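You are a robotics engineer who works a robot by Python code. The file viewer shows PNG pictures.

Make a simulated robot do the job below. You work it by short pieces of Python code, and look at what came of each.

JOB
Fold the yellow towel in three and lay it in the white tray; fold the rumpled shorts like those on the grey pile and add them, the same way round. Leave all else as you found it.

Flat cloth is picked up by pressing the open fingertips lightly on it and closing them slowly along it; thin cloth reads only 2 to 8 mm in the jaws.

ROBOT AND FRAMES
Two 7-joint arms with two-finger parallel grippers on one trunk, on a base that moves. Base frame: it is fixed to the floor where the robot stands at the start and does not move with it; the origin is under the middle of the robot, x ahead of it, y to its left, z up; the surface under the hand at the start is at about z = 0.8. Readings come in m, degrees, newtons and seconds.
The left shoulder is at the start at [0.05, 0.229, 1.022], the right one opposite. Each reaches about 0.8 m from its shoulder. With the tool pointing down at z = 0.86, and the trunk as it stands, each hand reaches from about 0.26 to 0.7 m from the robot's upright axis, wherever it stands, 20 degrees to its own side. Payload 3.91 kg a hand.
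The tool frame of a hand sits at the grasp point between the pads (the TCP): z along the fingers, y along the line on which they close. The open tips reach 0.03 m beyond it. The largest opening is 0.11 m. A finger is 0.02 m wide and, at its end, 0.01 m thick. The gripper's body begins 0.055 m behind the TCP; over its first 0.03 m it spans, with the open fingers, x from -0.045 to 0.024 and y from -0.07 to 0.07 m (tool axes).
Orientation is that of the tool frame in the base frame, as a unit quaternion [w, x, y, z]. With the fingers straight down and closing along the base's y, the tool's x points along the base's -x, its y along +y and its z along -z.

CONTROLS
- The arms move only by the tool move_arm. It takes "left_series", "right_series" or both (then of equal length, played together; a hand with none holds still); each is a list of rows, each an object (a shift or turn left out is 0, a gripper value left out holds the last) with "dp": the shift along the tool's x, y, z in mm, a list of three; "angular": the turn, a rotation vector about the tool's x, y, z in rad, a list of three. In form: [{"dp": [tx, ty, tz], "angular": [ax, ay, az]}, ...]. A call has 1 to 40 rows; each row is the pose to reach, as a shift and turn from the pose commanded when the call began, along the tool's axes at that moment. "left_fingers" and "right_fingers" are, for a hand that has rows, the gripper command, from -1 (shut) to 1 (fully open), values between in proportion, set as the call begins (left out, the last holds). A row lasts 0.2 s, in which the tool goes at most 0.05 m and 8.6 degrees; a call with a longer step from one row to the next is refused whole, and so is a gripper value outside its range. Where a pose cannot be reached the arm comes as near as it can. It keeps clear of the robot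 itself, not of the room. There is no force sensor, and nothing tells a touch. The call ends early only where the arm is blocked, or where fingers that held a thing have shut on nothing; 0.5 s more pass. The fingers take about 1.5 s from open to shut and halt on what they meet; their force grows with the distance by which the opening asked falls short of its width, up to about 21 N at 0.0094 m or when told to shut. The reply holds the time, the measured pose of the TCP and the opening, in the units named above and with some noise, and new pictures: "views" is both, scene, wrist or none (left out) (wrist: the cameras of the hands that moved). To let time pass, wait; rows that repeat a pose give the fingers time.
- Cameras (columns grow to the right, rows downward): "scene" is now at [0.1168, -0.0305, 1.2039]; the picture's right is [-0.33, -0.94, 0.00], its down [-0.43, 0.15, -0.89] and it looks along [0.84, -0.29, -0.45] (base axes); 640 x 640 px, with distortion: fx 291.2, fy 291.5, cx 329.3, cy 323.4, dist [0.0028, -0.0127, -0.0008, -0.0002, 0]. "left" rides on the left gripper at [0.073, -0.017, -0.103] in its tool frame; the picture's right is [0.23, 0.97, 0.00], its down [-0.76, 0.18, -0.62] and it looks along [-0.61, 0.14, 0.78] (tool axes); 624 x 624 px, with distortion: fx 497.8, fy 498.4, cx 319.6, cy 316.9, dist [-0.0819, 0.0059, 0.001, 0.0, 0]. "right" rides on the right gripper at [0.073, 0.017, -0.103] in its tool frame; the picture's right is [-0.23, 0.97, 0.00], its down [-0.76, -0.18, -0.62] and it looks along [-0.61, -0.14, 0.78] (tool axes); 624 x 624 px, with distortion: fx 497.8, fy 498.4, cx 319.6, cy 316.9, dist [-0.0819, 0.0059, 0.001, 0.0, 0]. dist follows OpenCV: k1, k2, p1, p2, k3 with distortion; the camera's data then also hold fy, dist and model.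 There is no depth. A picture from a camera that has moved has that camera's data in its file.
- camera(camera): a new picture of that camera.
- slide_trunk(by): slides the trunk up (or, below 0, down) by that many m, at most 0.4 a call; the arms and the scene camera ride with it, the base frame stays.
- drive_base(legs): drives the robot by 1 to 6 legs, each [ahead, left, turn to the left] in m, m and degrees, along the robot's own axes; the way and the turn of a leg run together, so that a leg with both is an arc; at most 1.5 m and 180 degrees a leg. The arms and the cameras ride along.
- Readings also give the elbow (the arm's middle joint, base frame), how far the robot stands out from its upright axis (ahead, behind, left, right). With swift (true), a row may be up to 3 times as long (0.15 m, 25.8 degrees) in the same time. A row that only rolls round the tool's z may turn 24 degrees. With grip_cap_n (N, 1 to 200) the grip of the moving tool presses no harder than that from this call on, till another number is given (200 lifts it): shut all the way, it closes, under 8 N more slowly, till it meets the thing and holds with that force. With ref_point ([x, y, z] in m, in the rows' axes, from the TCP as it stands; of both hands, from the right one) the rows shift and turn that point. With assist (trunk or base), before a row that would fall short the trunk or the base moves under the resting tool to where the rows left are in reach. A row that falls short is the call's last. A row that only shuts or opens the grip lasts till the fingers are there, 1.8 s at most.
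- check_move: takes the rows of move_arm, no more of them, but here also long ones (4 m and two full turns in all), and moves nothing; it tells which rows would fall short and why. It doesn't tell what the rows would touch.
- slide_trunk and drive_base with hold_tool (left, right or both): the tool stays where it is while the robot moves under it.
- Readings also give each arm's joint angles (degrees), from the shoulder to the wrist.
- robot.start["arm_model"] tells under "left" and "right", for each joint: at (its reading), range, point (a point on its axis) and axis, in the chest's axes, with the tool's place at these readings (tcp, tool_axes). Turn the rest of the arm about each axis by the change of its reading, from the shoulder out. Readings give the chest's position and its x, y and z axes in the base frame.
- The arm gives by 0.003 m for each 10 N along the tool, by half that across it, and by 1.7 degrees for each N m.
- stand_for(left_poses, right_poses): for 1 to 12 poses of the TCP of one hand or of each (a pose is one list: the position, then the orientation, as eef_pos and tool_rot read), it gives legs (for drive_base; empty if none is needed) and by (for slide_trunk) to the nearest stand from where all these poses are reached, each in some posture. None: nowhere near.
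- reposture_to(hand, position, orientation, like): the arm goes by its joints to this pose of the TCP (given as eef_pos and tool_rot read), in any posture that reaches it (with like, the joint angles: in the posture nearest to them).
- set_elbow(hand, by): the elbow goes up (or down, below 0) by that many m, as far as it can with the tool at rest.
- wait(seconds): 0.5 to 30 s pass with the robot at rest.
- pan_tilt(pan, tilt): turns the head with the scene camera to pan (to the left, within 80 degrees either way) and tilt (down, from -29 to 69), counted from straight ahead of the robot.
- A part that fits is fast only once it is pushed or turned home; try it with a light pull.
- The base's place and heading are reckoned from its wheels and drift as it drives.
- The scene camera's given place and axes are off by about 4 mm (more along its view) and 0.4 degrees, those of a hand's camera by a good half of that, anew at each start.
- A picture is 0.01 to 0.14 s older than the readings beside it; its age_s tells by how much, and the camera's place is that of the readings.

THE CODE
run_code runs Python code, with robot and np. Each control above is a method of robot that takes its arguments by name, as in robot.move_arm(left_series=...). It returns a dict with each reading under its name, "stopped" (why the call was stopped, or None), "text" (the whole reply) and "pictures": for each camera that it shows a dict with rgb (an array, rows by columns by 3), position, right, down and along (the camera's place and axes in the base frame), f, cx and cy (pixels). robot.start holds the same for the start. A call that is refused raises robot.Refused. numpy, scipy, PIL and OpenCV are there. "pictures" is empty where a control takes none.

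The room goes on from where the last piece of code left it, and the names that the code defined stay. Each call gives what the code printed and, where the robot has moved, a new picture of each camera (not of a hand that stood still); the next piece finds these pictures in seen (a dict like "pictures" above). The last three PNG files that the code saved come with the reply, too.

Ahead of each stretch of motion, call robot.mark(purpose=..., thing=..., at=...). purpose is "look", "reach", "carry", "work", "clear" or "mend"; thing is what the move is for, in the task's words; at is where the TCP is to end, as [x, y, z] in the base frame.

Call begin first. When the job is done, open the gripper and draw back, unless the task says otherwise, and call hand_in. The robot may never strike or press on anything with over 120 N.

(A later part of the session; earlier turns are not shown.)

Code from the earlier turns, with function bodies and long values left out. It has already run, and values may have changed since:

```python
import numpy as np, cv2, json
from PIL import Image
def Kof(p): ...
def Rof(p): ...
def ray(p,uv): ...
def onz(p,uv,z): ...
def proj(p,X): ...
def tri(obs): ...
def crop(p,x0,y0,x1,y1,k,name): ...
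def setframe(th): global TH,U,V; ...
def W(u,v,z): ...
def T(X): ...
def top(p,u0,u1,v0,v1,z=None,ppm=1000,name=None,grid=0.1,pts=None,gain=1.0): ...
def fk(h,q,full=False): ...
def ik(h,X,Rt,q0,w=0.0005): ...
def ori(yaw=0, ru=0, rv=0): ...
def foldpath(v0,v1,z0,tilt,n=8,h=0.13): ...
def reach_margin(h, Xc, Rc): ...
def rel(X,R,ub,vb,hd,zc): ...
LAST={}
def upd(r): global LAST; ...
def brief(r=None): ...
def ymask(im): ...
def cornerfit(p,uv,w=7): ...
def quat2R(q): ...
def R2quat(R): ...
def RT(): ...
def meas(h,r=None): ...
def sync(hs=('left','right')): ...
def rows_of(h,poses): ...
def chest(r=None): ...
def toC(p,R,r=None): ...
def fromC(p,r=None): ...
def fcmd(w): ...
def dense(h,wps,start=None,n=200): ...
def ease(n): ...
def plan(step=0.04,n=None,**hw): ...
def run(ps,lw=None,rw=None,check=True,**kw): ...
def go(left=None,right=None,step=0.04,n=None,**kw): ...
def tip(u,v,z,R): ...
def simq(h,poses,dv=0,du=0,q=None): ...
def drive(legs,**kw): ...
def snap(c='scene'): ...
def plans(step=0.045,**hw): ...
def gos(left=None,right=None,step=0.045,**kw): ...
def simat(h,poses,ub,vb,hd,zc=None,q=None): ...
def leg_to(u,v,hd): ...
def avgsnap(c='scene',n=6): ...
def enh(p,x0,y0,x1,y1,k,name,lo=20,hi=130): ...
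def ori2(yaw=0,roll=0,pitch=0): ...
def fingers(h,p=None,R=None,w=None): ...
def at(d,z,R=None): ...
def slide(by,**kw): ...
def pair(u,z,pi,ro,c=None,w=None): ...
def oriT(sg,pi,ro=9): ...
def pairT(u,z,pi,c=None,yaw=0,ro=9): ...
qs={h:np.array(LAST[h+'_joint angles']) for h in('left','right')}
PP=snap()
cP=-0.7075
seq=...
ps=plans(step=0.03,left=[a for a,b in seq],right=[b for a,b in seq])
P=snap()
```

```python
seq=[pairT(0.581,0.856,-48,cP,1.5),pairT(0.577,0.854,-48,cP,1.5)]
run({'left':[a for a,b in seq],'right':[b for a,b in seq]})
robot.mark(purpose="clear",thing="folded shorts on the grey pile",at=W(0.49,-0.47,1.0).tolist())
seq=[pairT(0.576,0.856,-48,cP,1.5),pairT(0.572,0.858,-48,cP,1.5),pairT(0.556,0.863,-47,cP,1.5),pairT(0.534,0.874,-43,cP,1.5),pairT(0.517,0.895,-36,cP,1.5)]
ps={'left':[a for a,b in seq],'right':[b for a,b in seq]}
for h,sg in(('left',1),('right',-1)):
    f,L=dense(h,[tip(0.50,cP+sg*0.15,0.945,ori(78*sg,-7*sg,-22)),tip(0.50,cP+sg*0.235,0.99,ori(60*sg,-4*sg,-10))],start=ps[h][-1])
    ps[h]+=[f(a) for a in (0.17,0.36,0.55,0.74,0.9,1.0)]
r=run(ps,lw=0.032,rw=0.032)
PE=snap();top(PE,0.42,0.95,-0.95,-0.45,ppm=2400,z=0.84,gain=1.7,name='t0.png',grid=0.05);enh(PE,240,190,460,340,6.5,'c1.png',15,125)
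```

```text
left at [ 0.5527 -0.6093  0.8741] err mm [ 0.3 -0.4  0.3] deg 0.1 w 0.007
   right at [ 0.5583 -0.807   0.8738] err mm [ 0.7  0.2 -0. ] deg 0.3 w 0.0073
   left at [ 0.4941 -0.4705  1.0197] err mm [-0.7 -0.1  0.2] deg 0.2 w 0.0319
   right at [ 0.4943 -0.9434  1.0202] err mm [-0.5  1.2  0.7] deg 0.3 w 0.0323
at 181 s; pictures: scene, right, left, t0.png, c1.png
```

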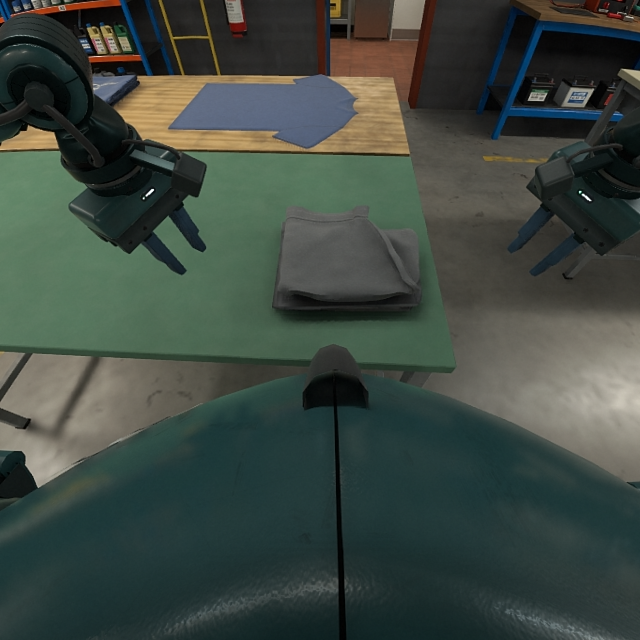

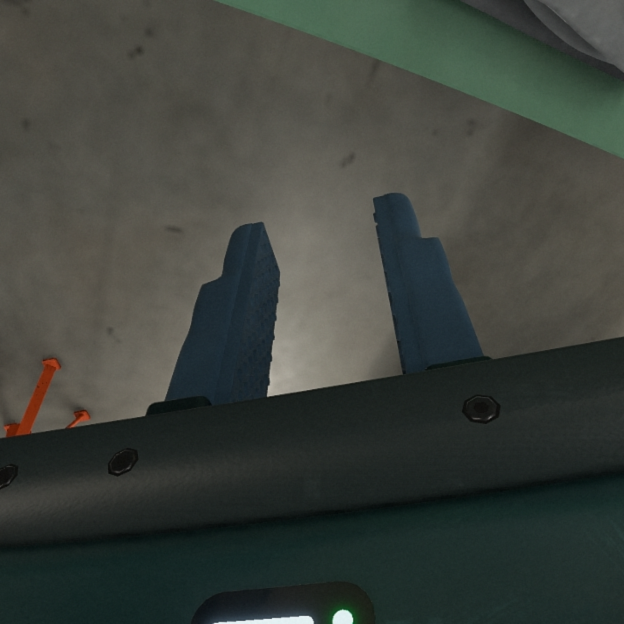

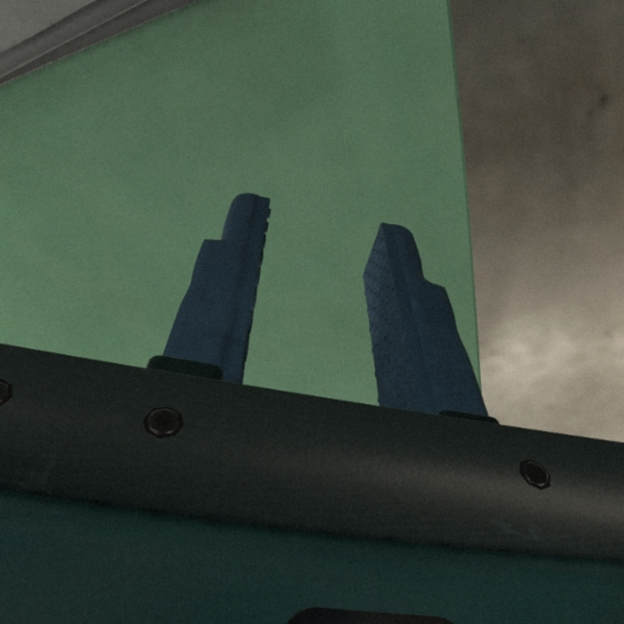

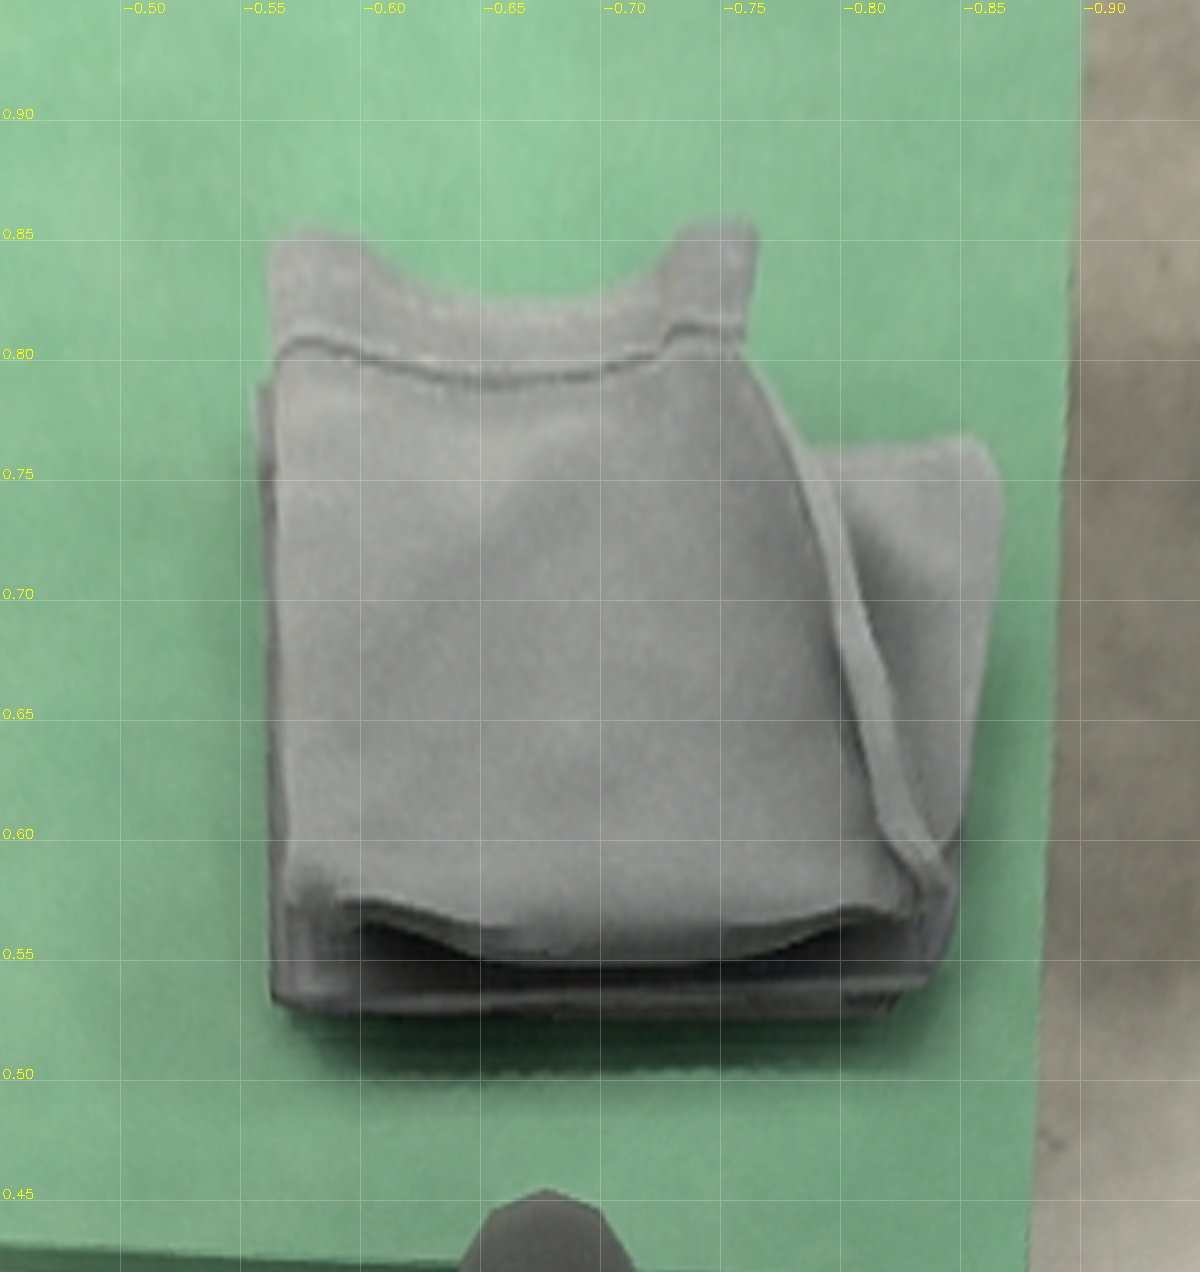

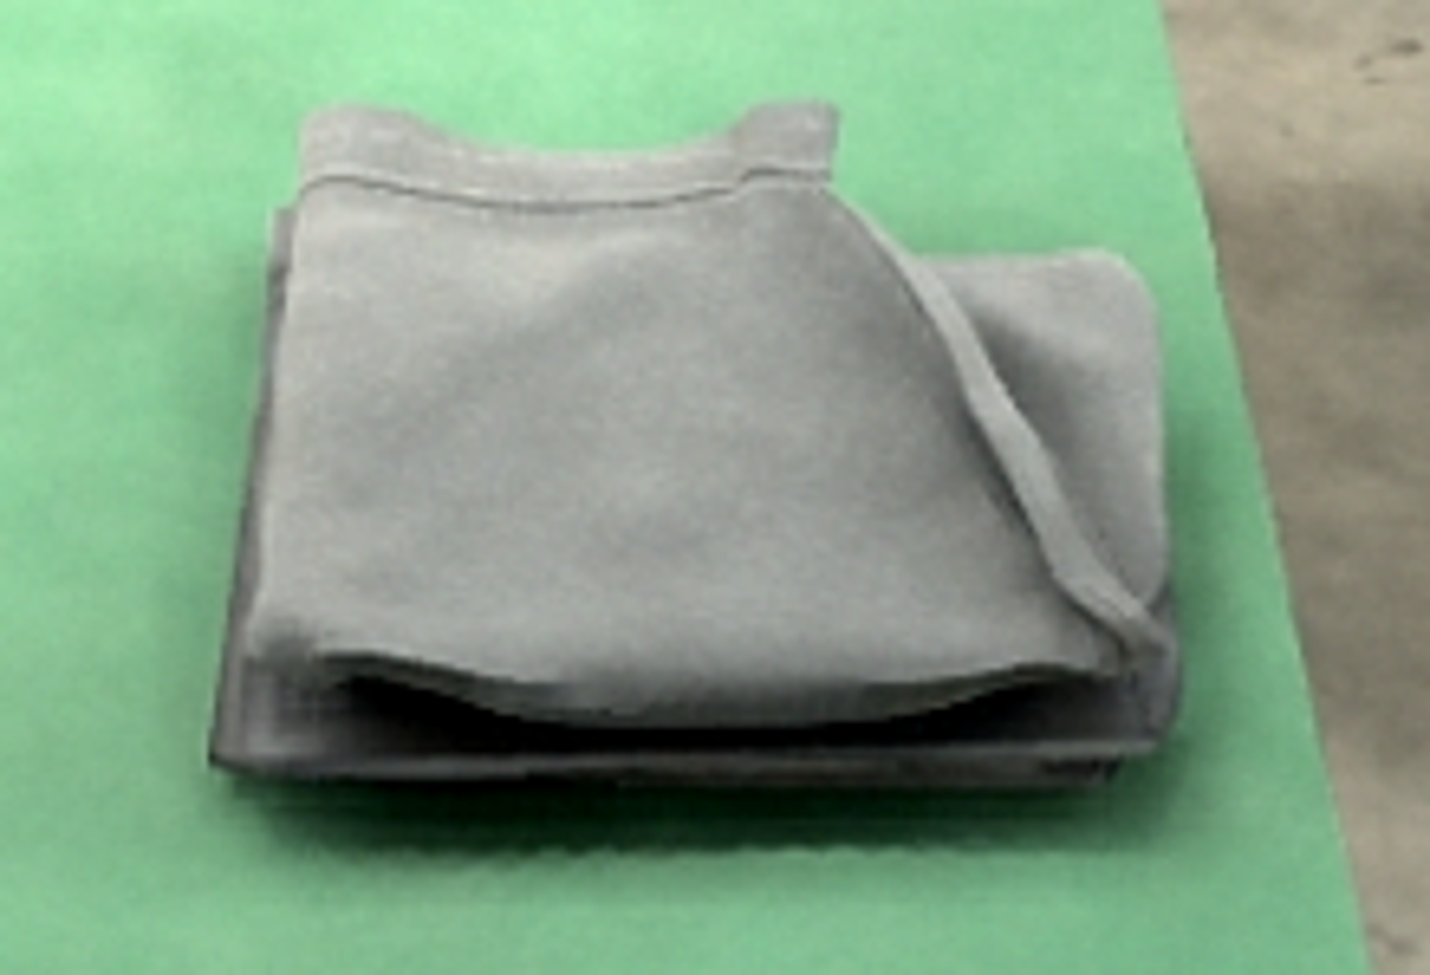

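```python
PE=avgsnap('scene',6)
a=top(PP,0.48,0.92,-0.92,-0.50,ppm=1800,z=0.83,gain=1.7,grid=0.05);b=top(PE,0.48,0.92,-0.92,-0.50,ppm=1800,z=0.848,gain=1.7,grid=0.05)
Image.fromarray(np.hstack([a,b])).save('t0.png')
d=np.abs(PE['rgb'].astype(float)-PP['rgb']).mean(2)
print('pile near edge rows before/after',[(int(np.argmin(np.diff(p['rgb'][300:322,c].astype(float).mean(1))))+300) for c in(290,350,400) for p in(PP,PE)])
enh(PE,255,195,440,325,8,'c1.png',15,125)
```

```text
pile near edge rows before/after [306, 308, 305, 301, 306, 305]
at 181 s; pictures: t0.png, c1.png
```

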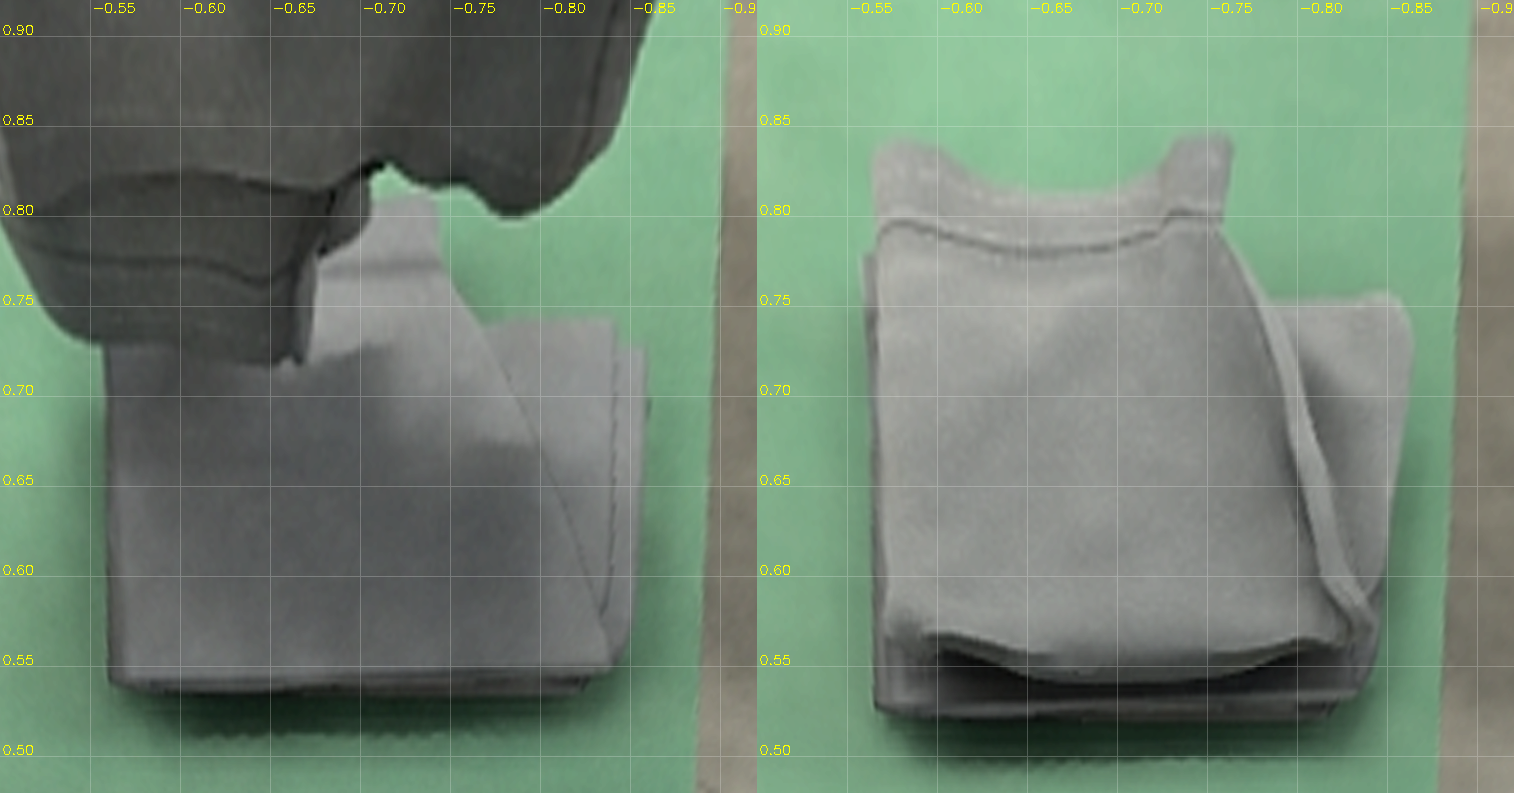

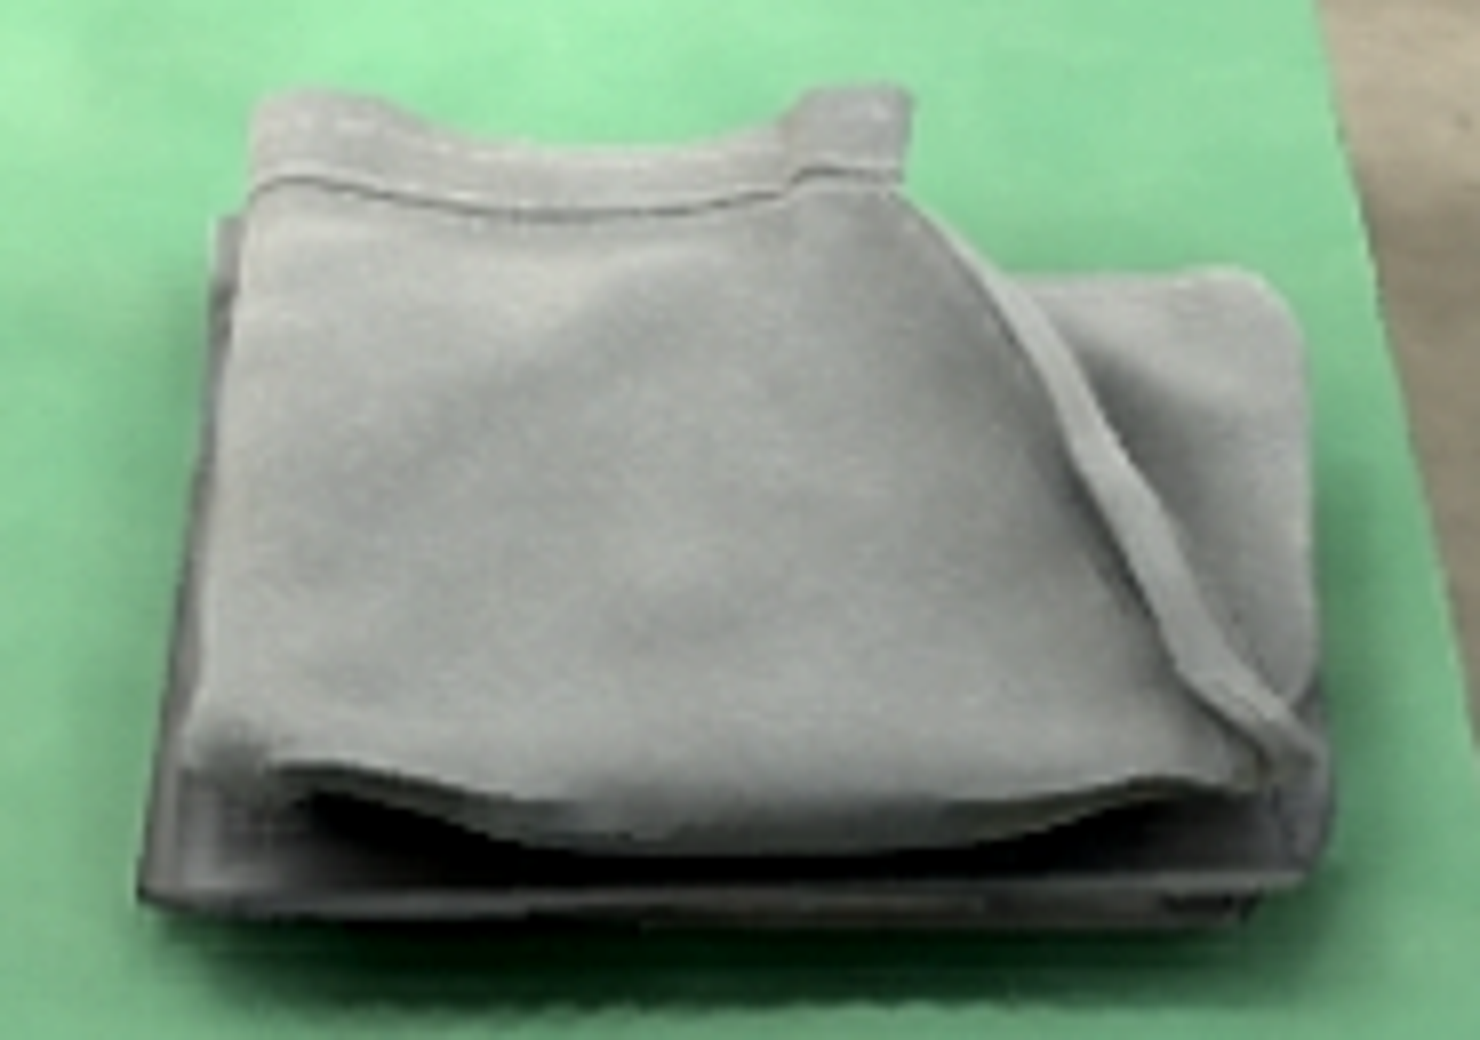

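```python
robot.mark(purpose="clear",thing="folded shorts on the grey pile",at=W(0.44,-0.45,1.06).tolist())
r=go(left=[tip(0.445,cP+0.255,1.03,ori(40,-2,-4))],right=[tip(0.445,cP-0.24,1.03,ori(-40,2,-4))],lw=0.11,rw=0.11,n=5)
brief()
```

```text
left at [ 0.4426 -0.4516  1.0595] err mm [-0.3 -0.1 -0.4] deg 0.2 w 0.11
   right at [ 0.4427 -0.9473  1.0608] err mm [-0.2  1.3  0.9] deg 0.3 w 0.1096
t 183.0 stopped None base [ 0.0952 -0.6778] -21.2 chest z 1.1265
  left [ 0.4426 -0.4516  1.0595] w 0.11 q [107.5, 60.7, -83.6, 126.2, -72.9, 98.8, -72.9]
  right [ 0.4427 -0.9473  1.0608] w 0.1096 q [88.2, 69.0, -61.0, 126.1, -76.5, 108.6, -80.3]
at 183 s; pictures: scene, right, left
```

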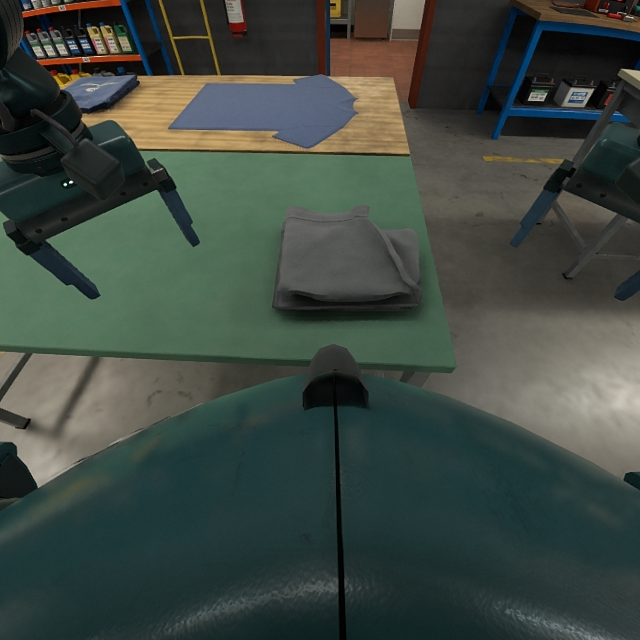

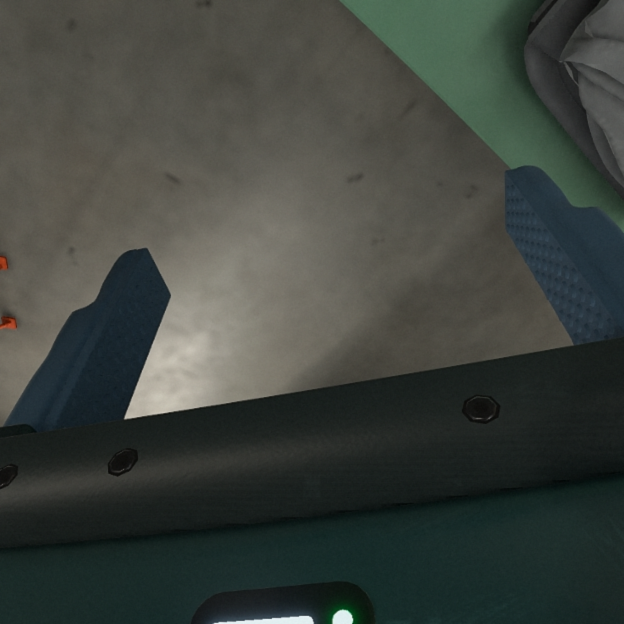

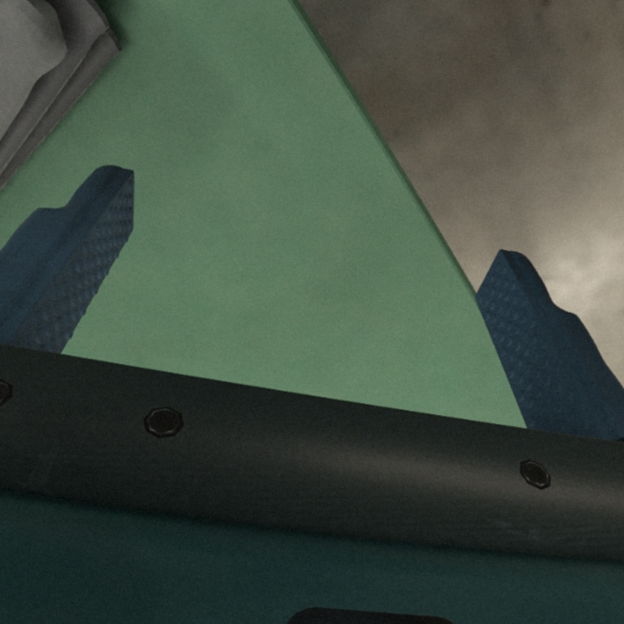

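Request:
hand_in()

```text
Handed in.
```

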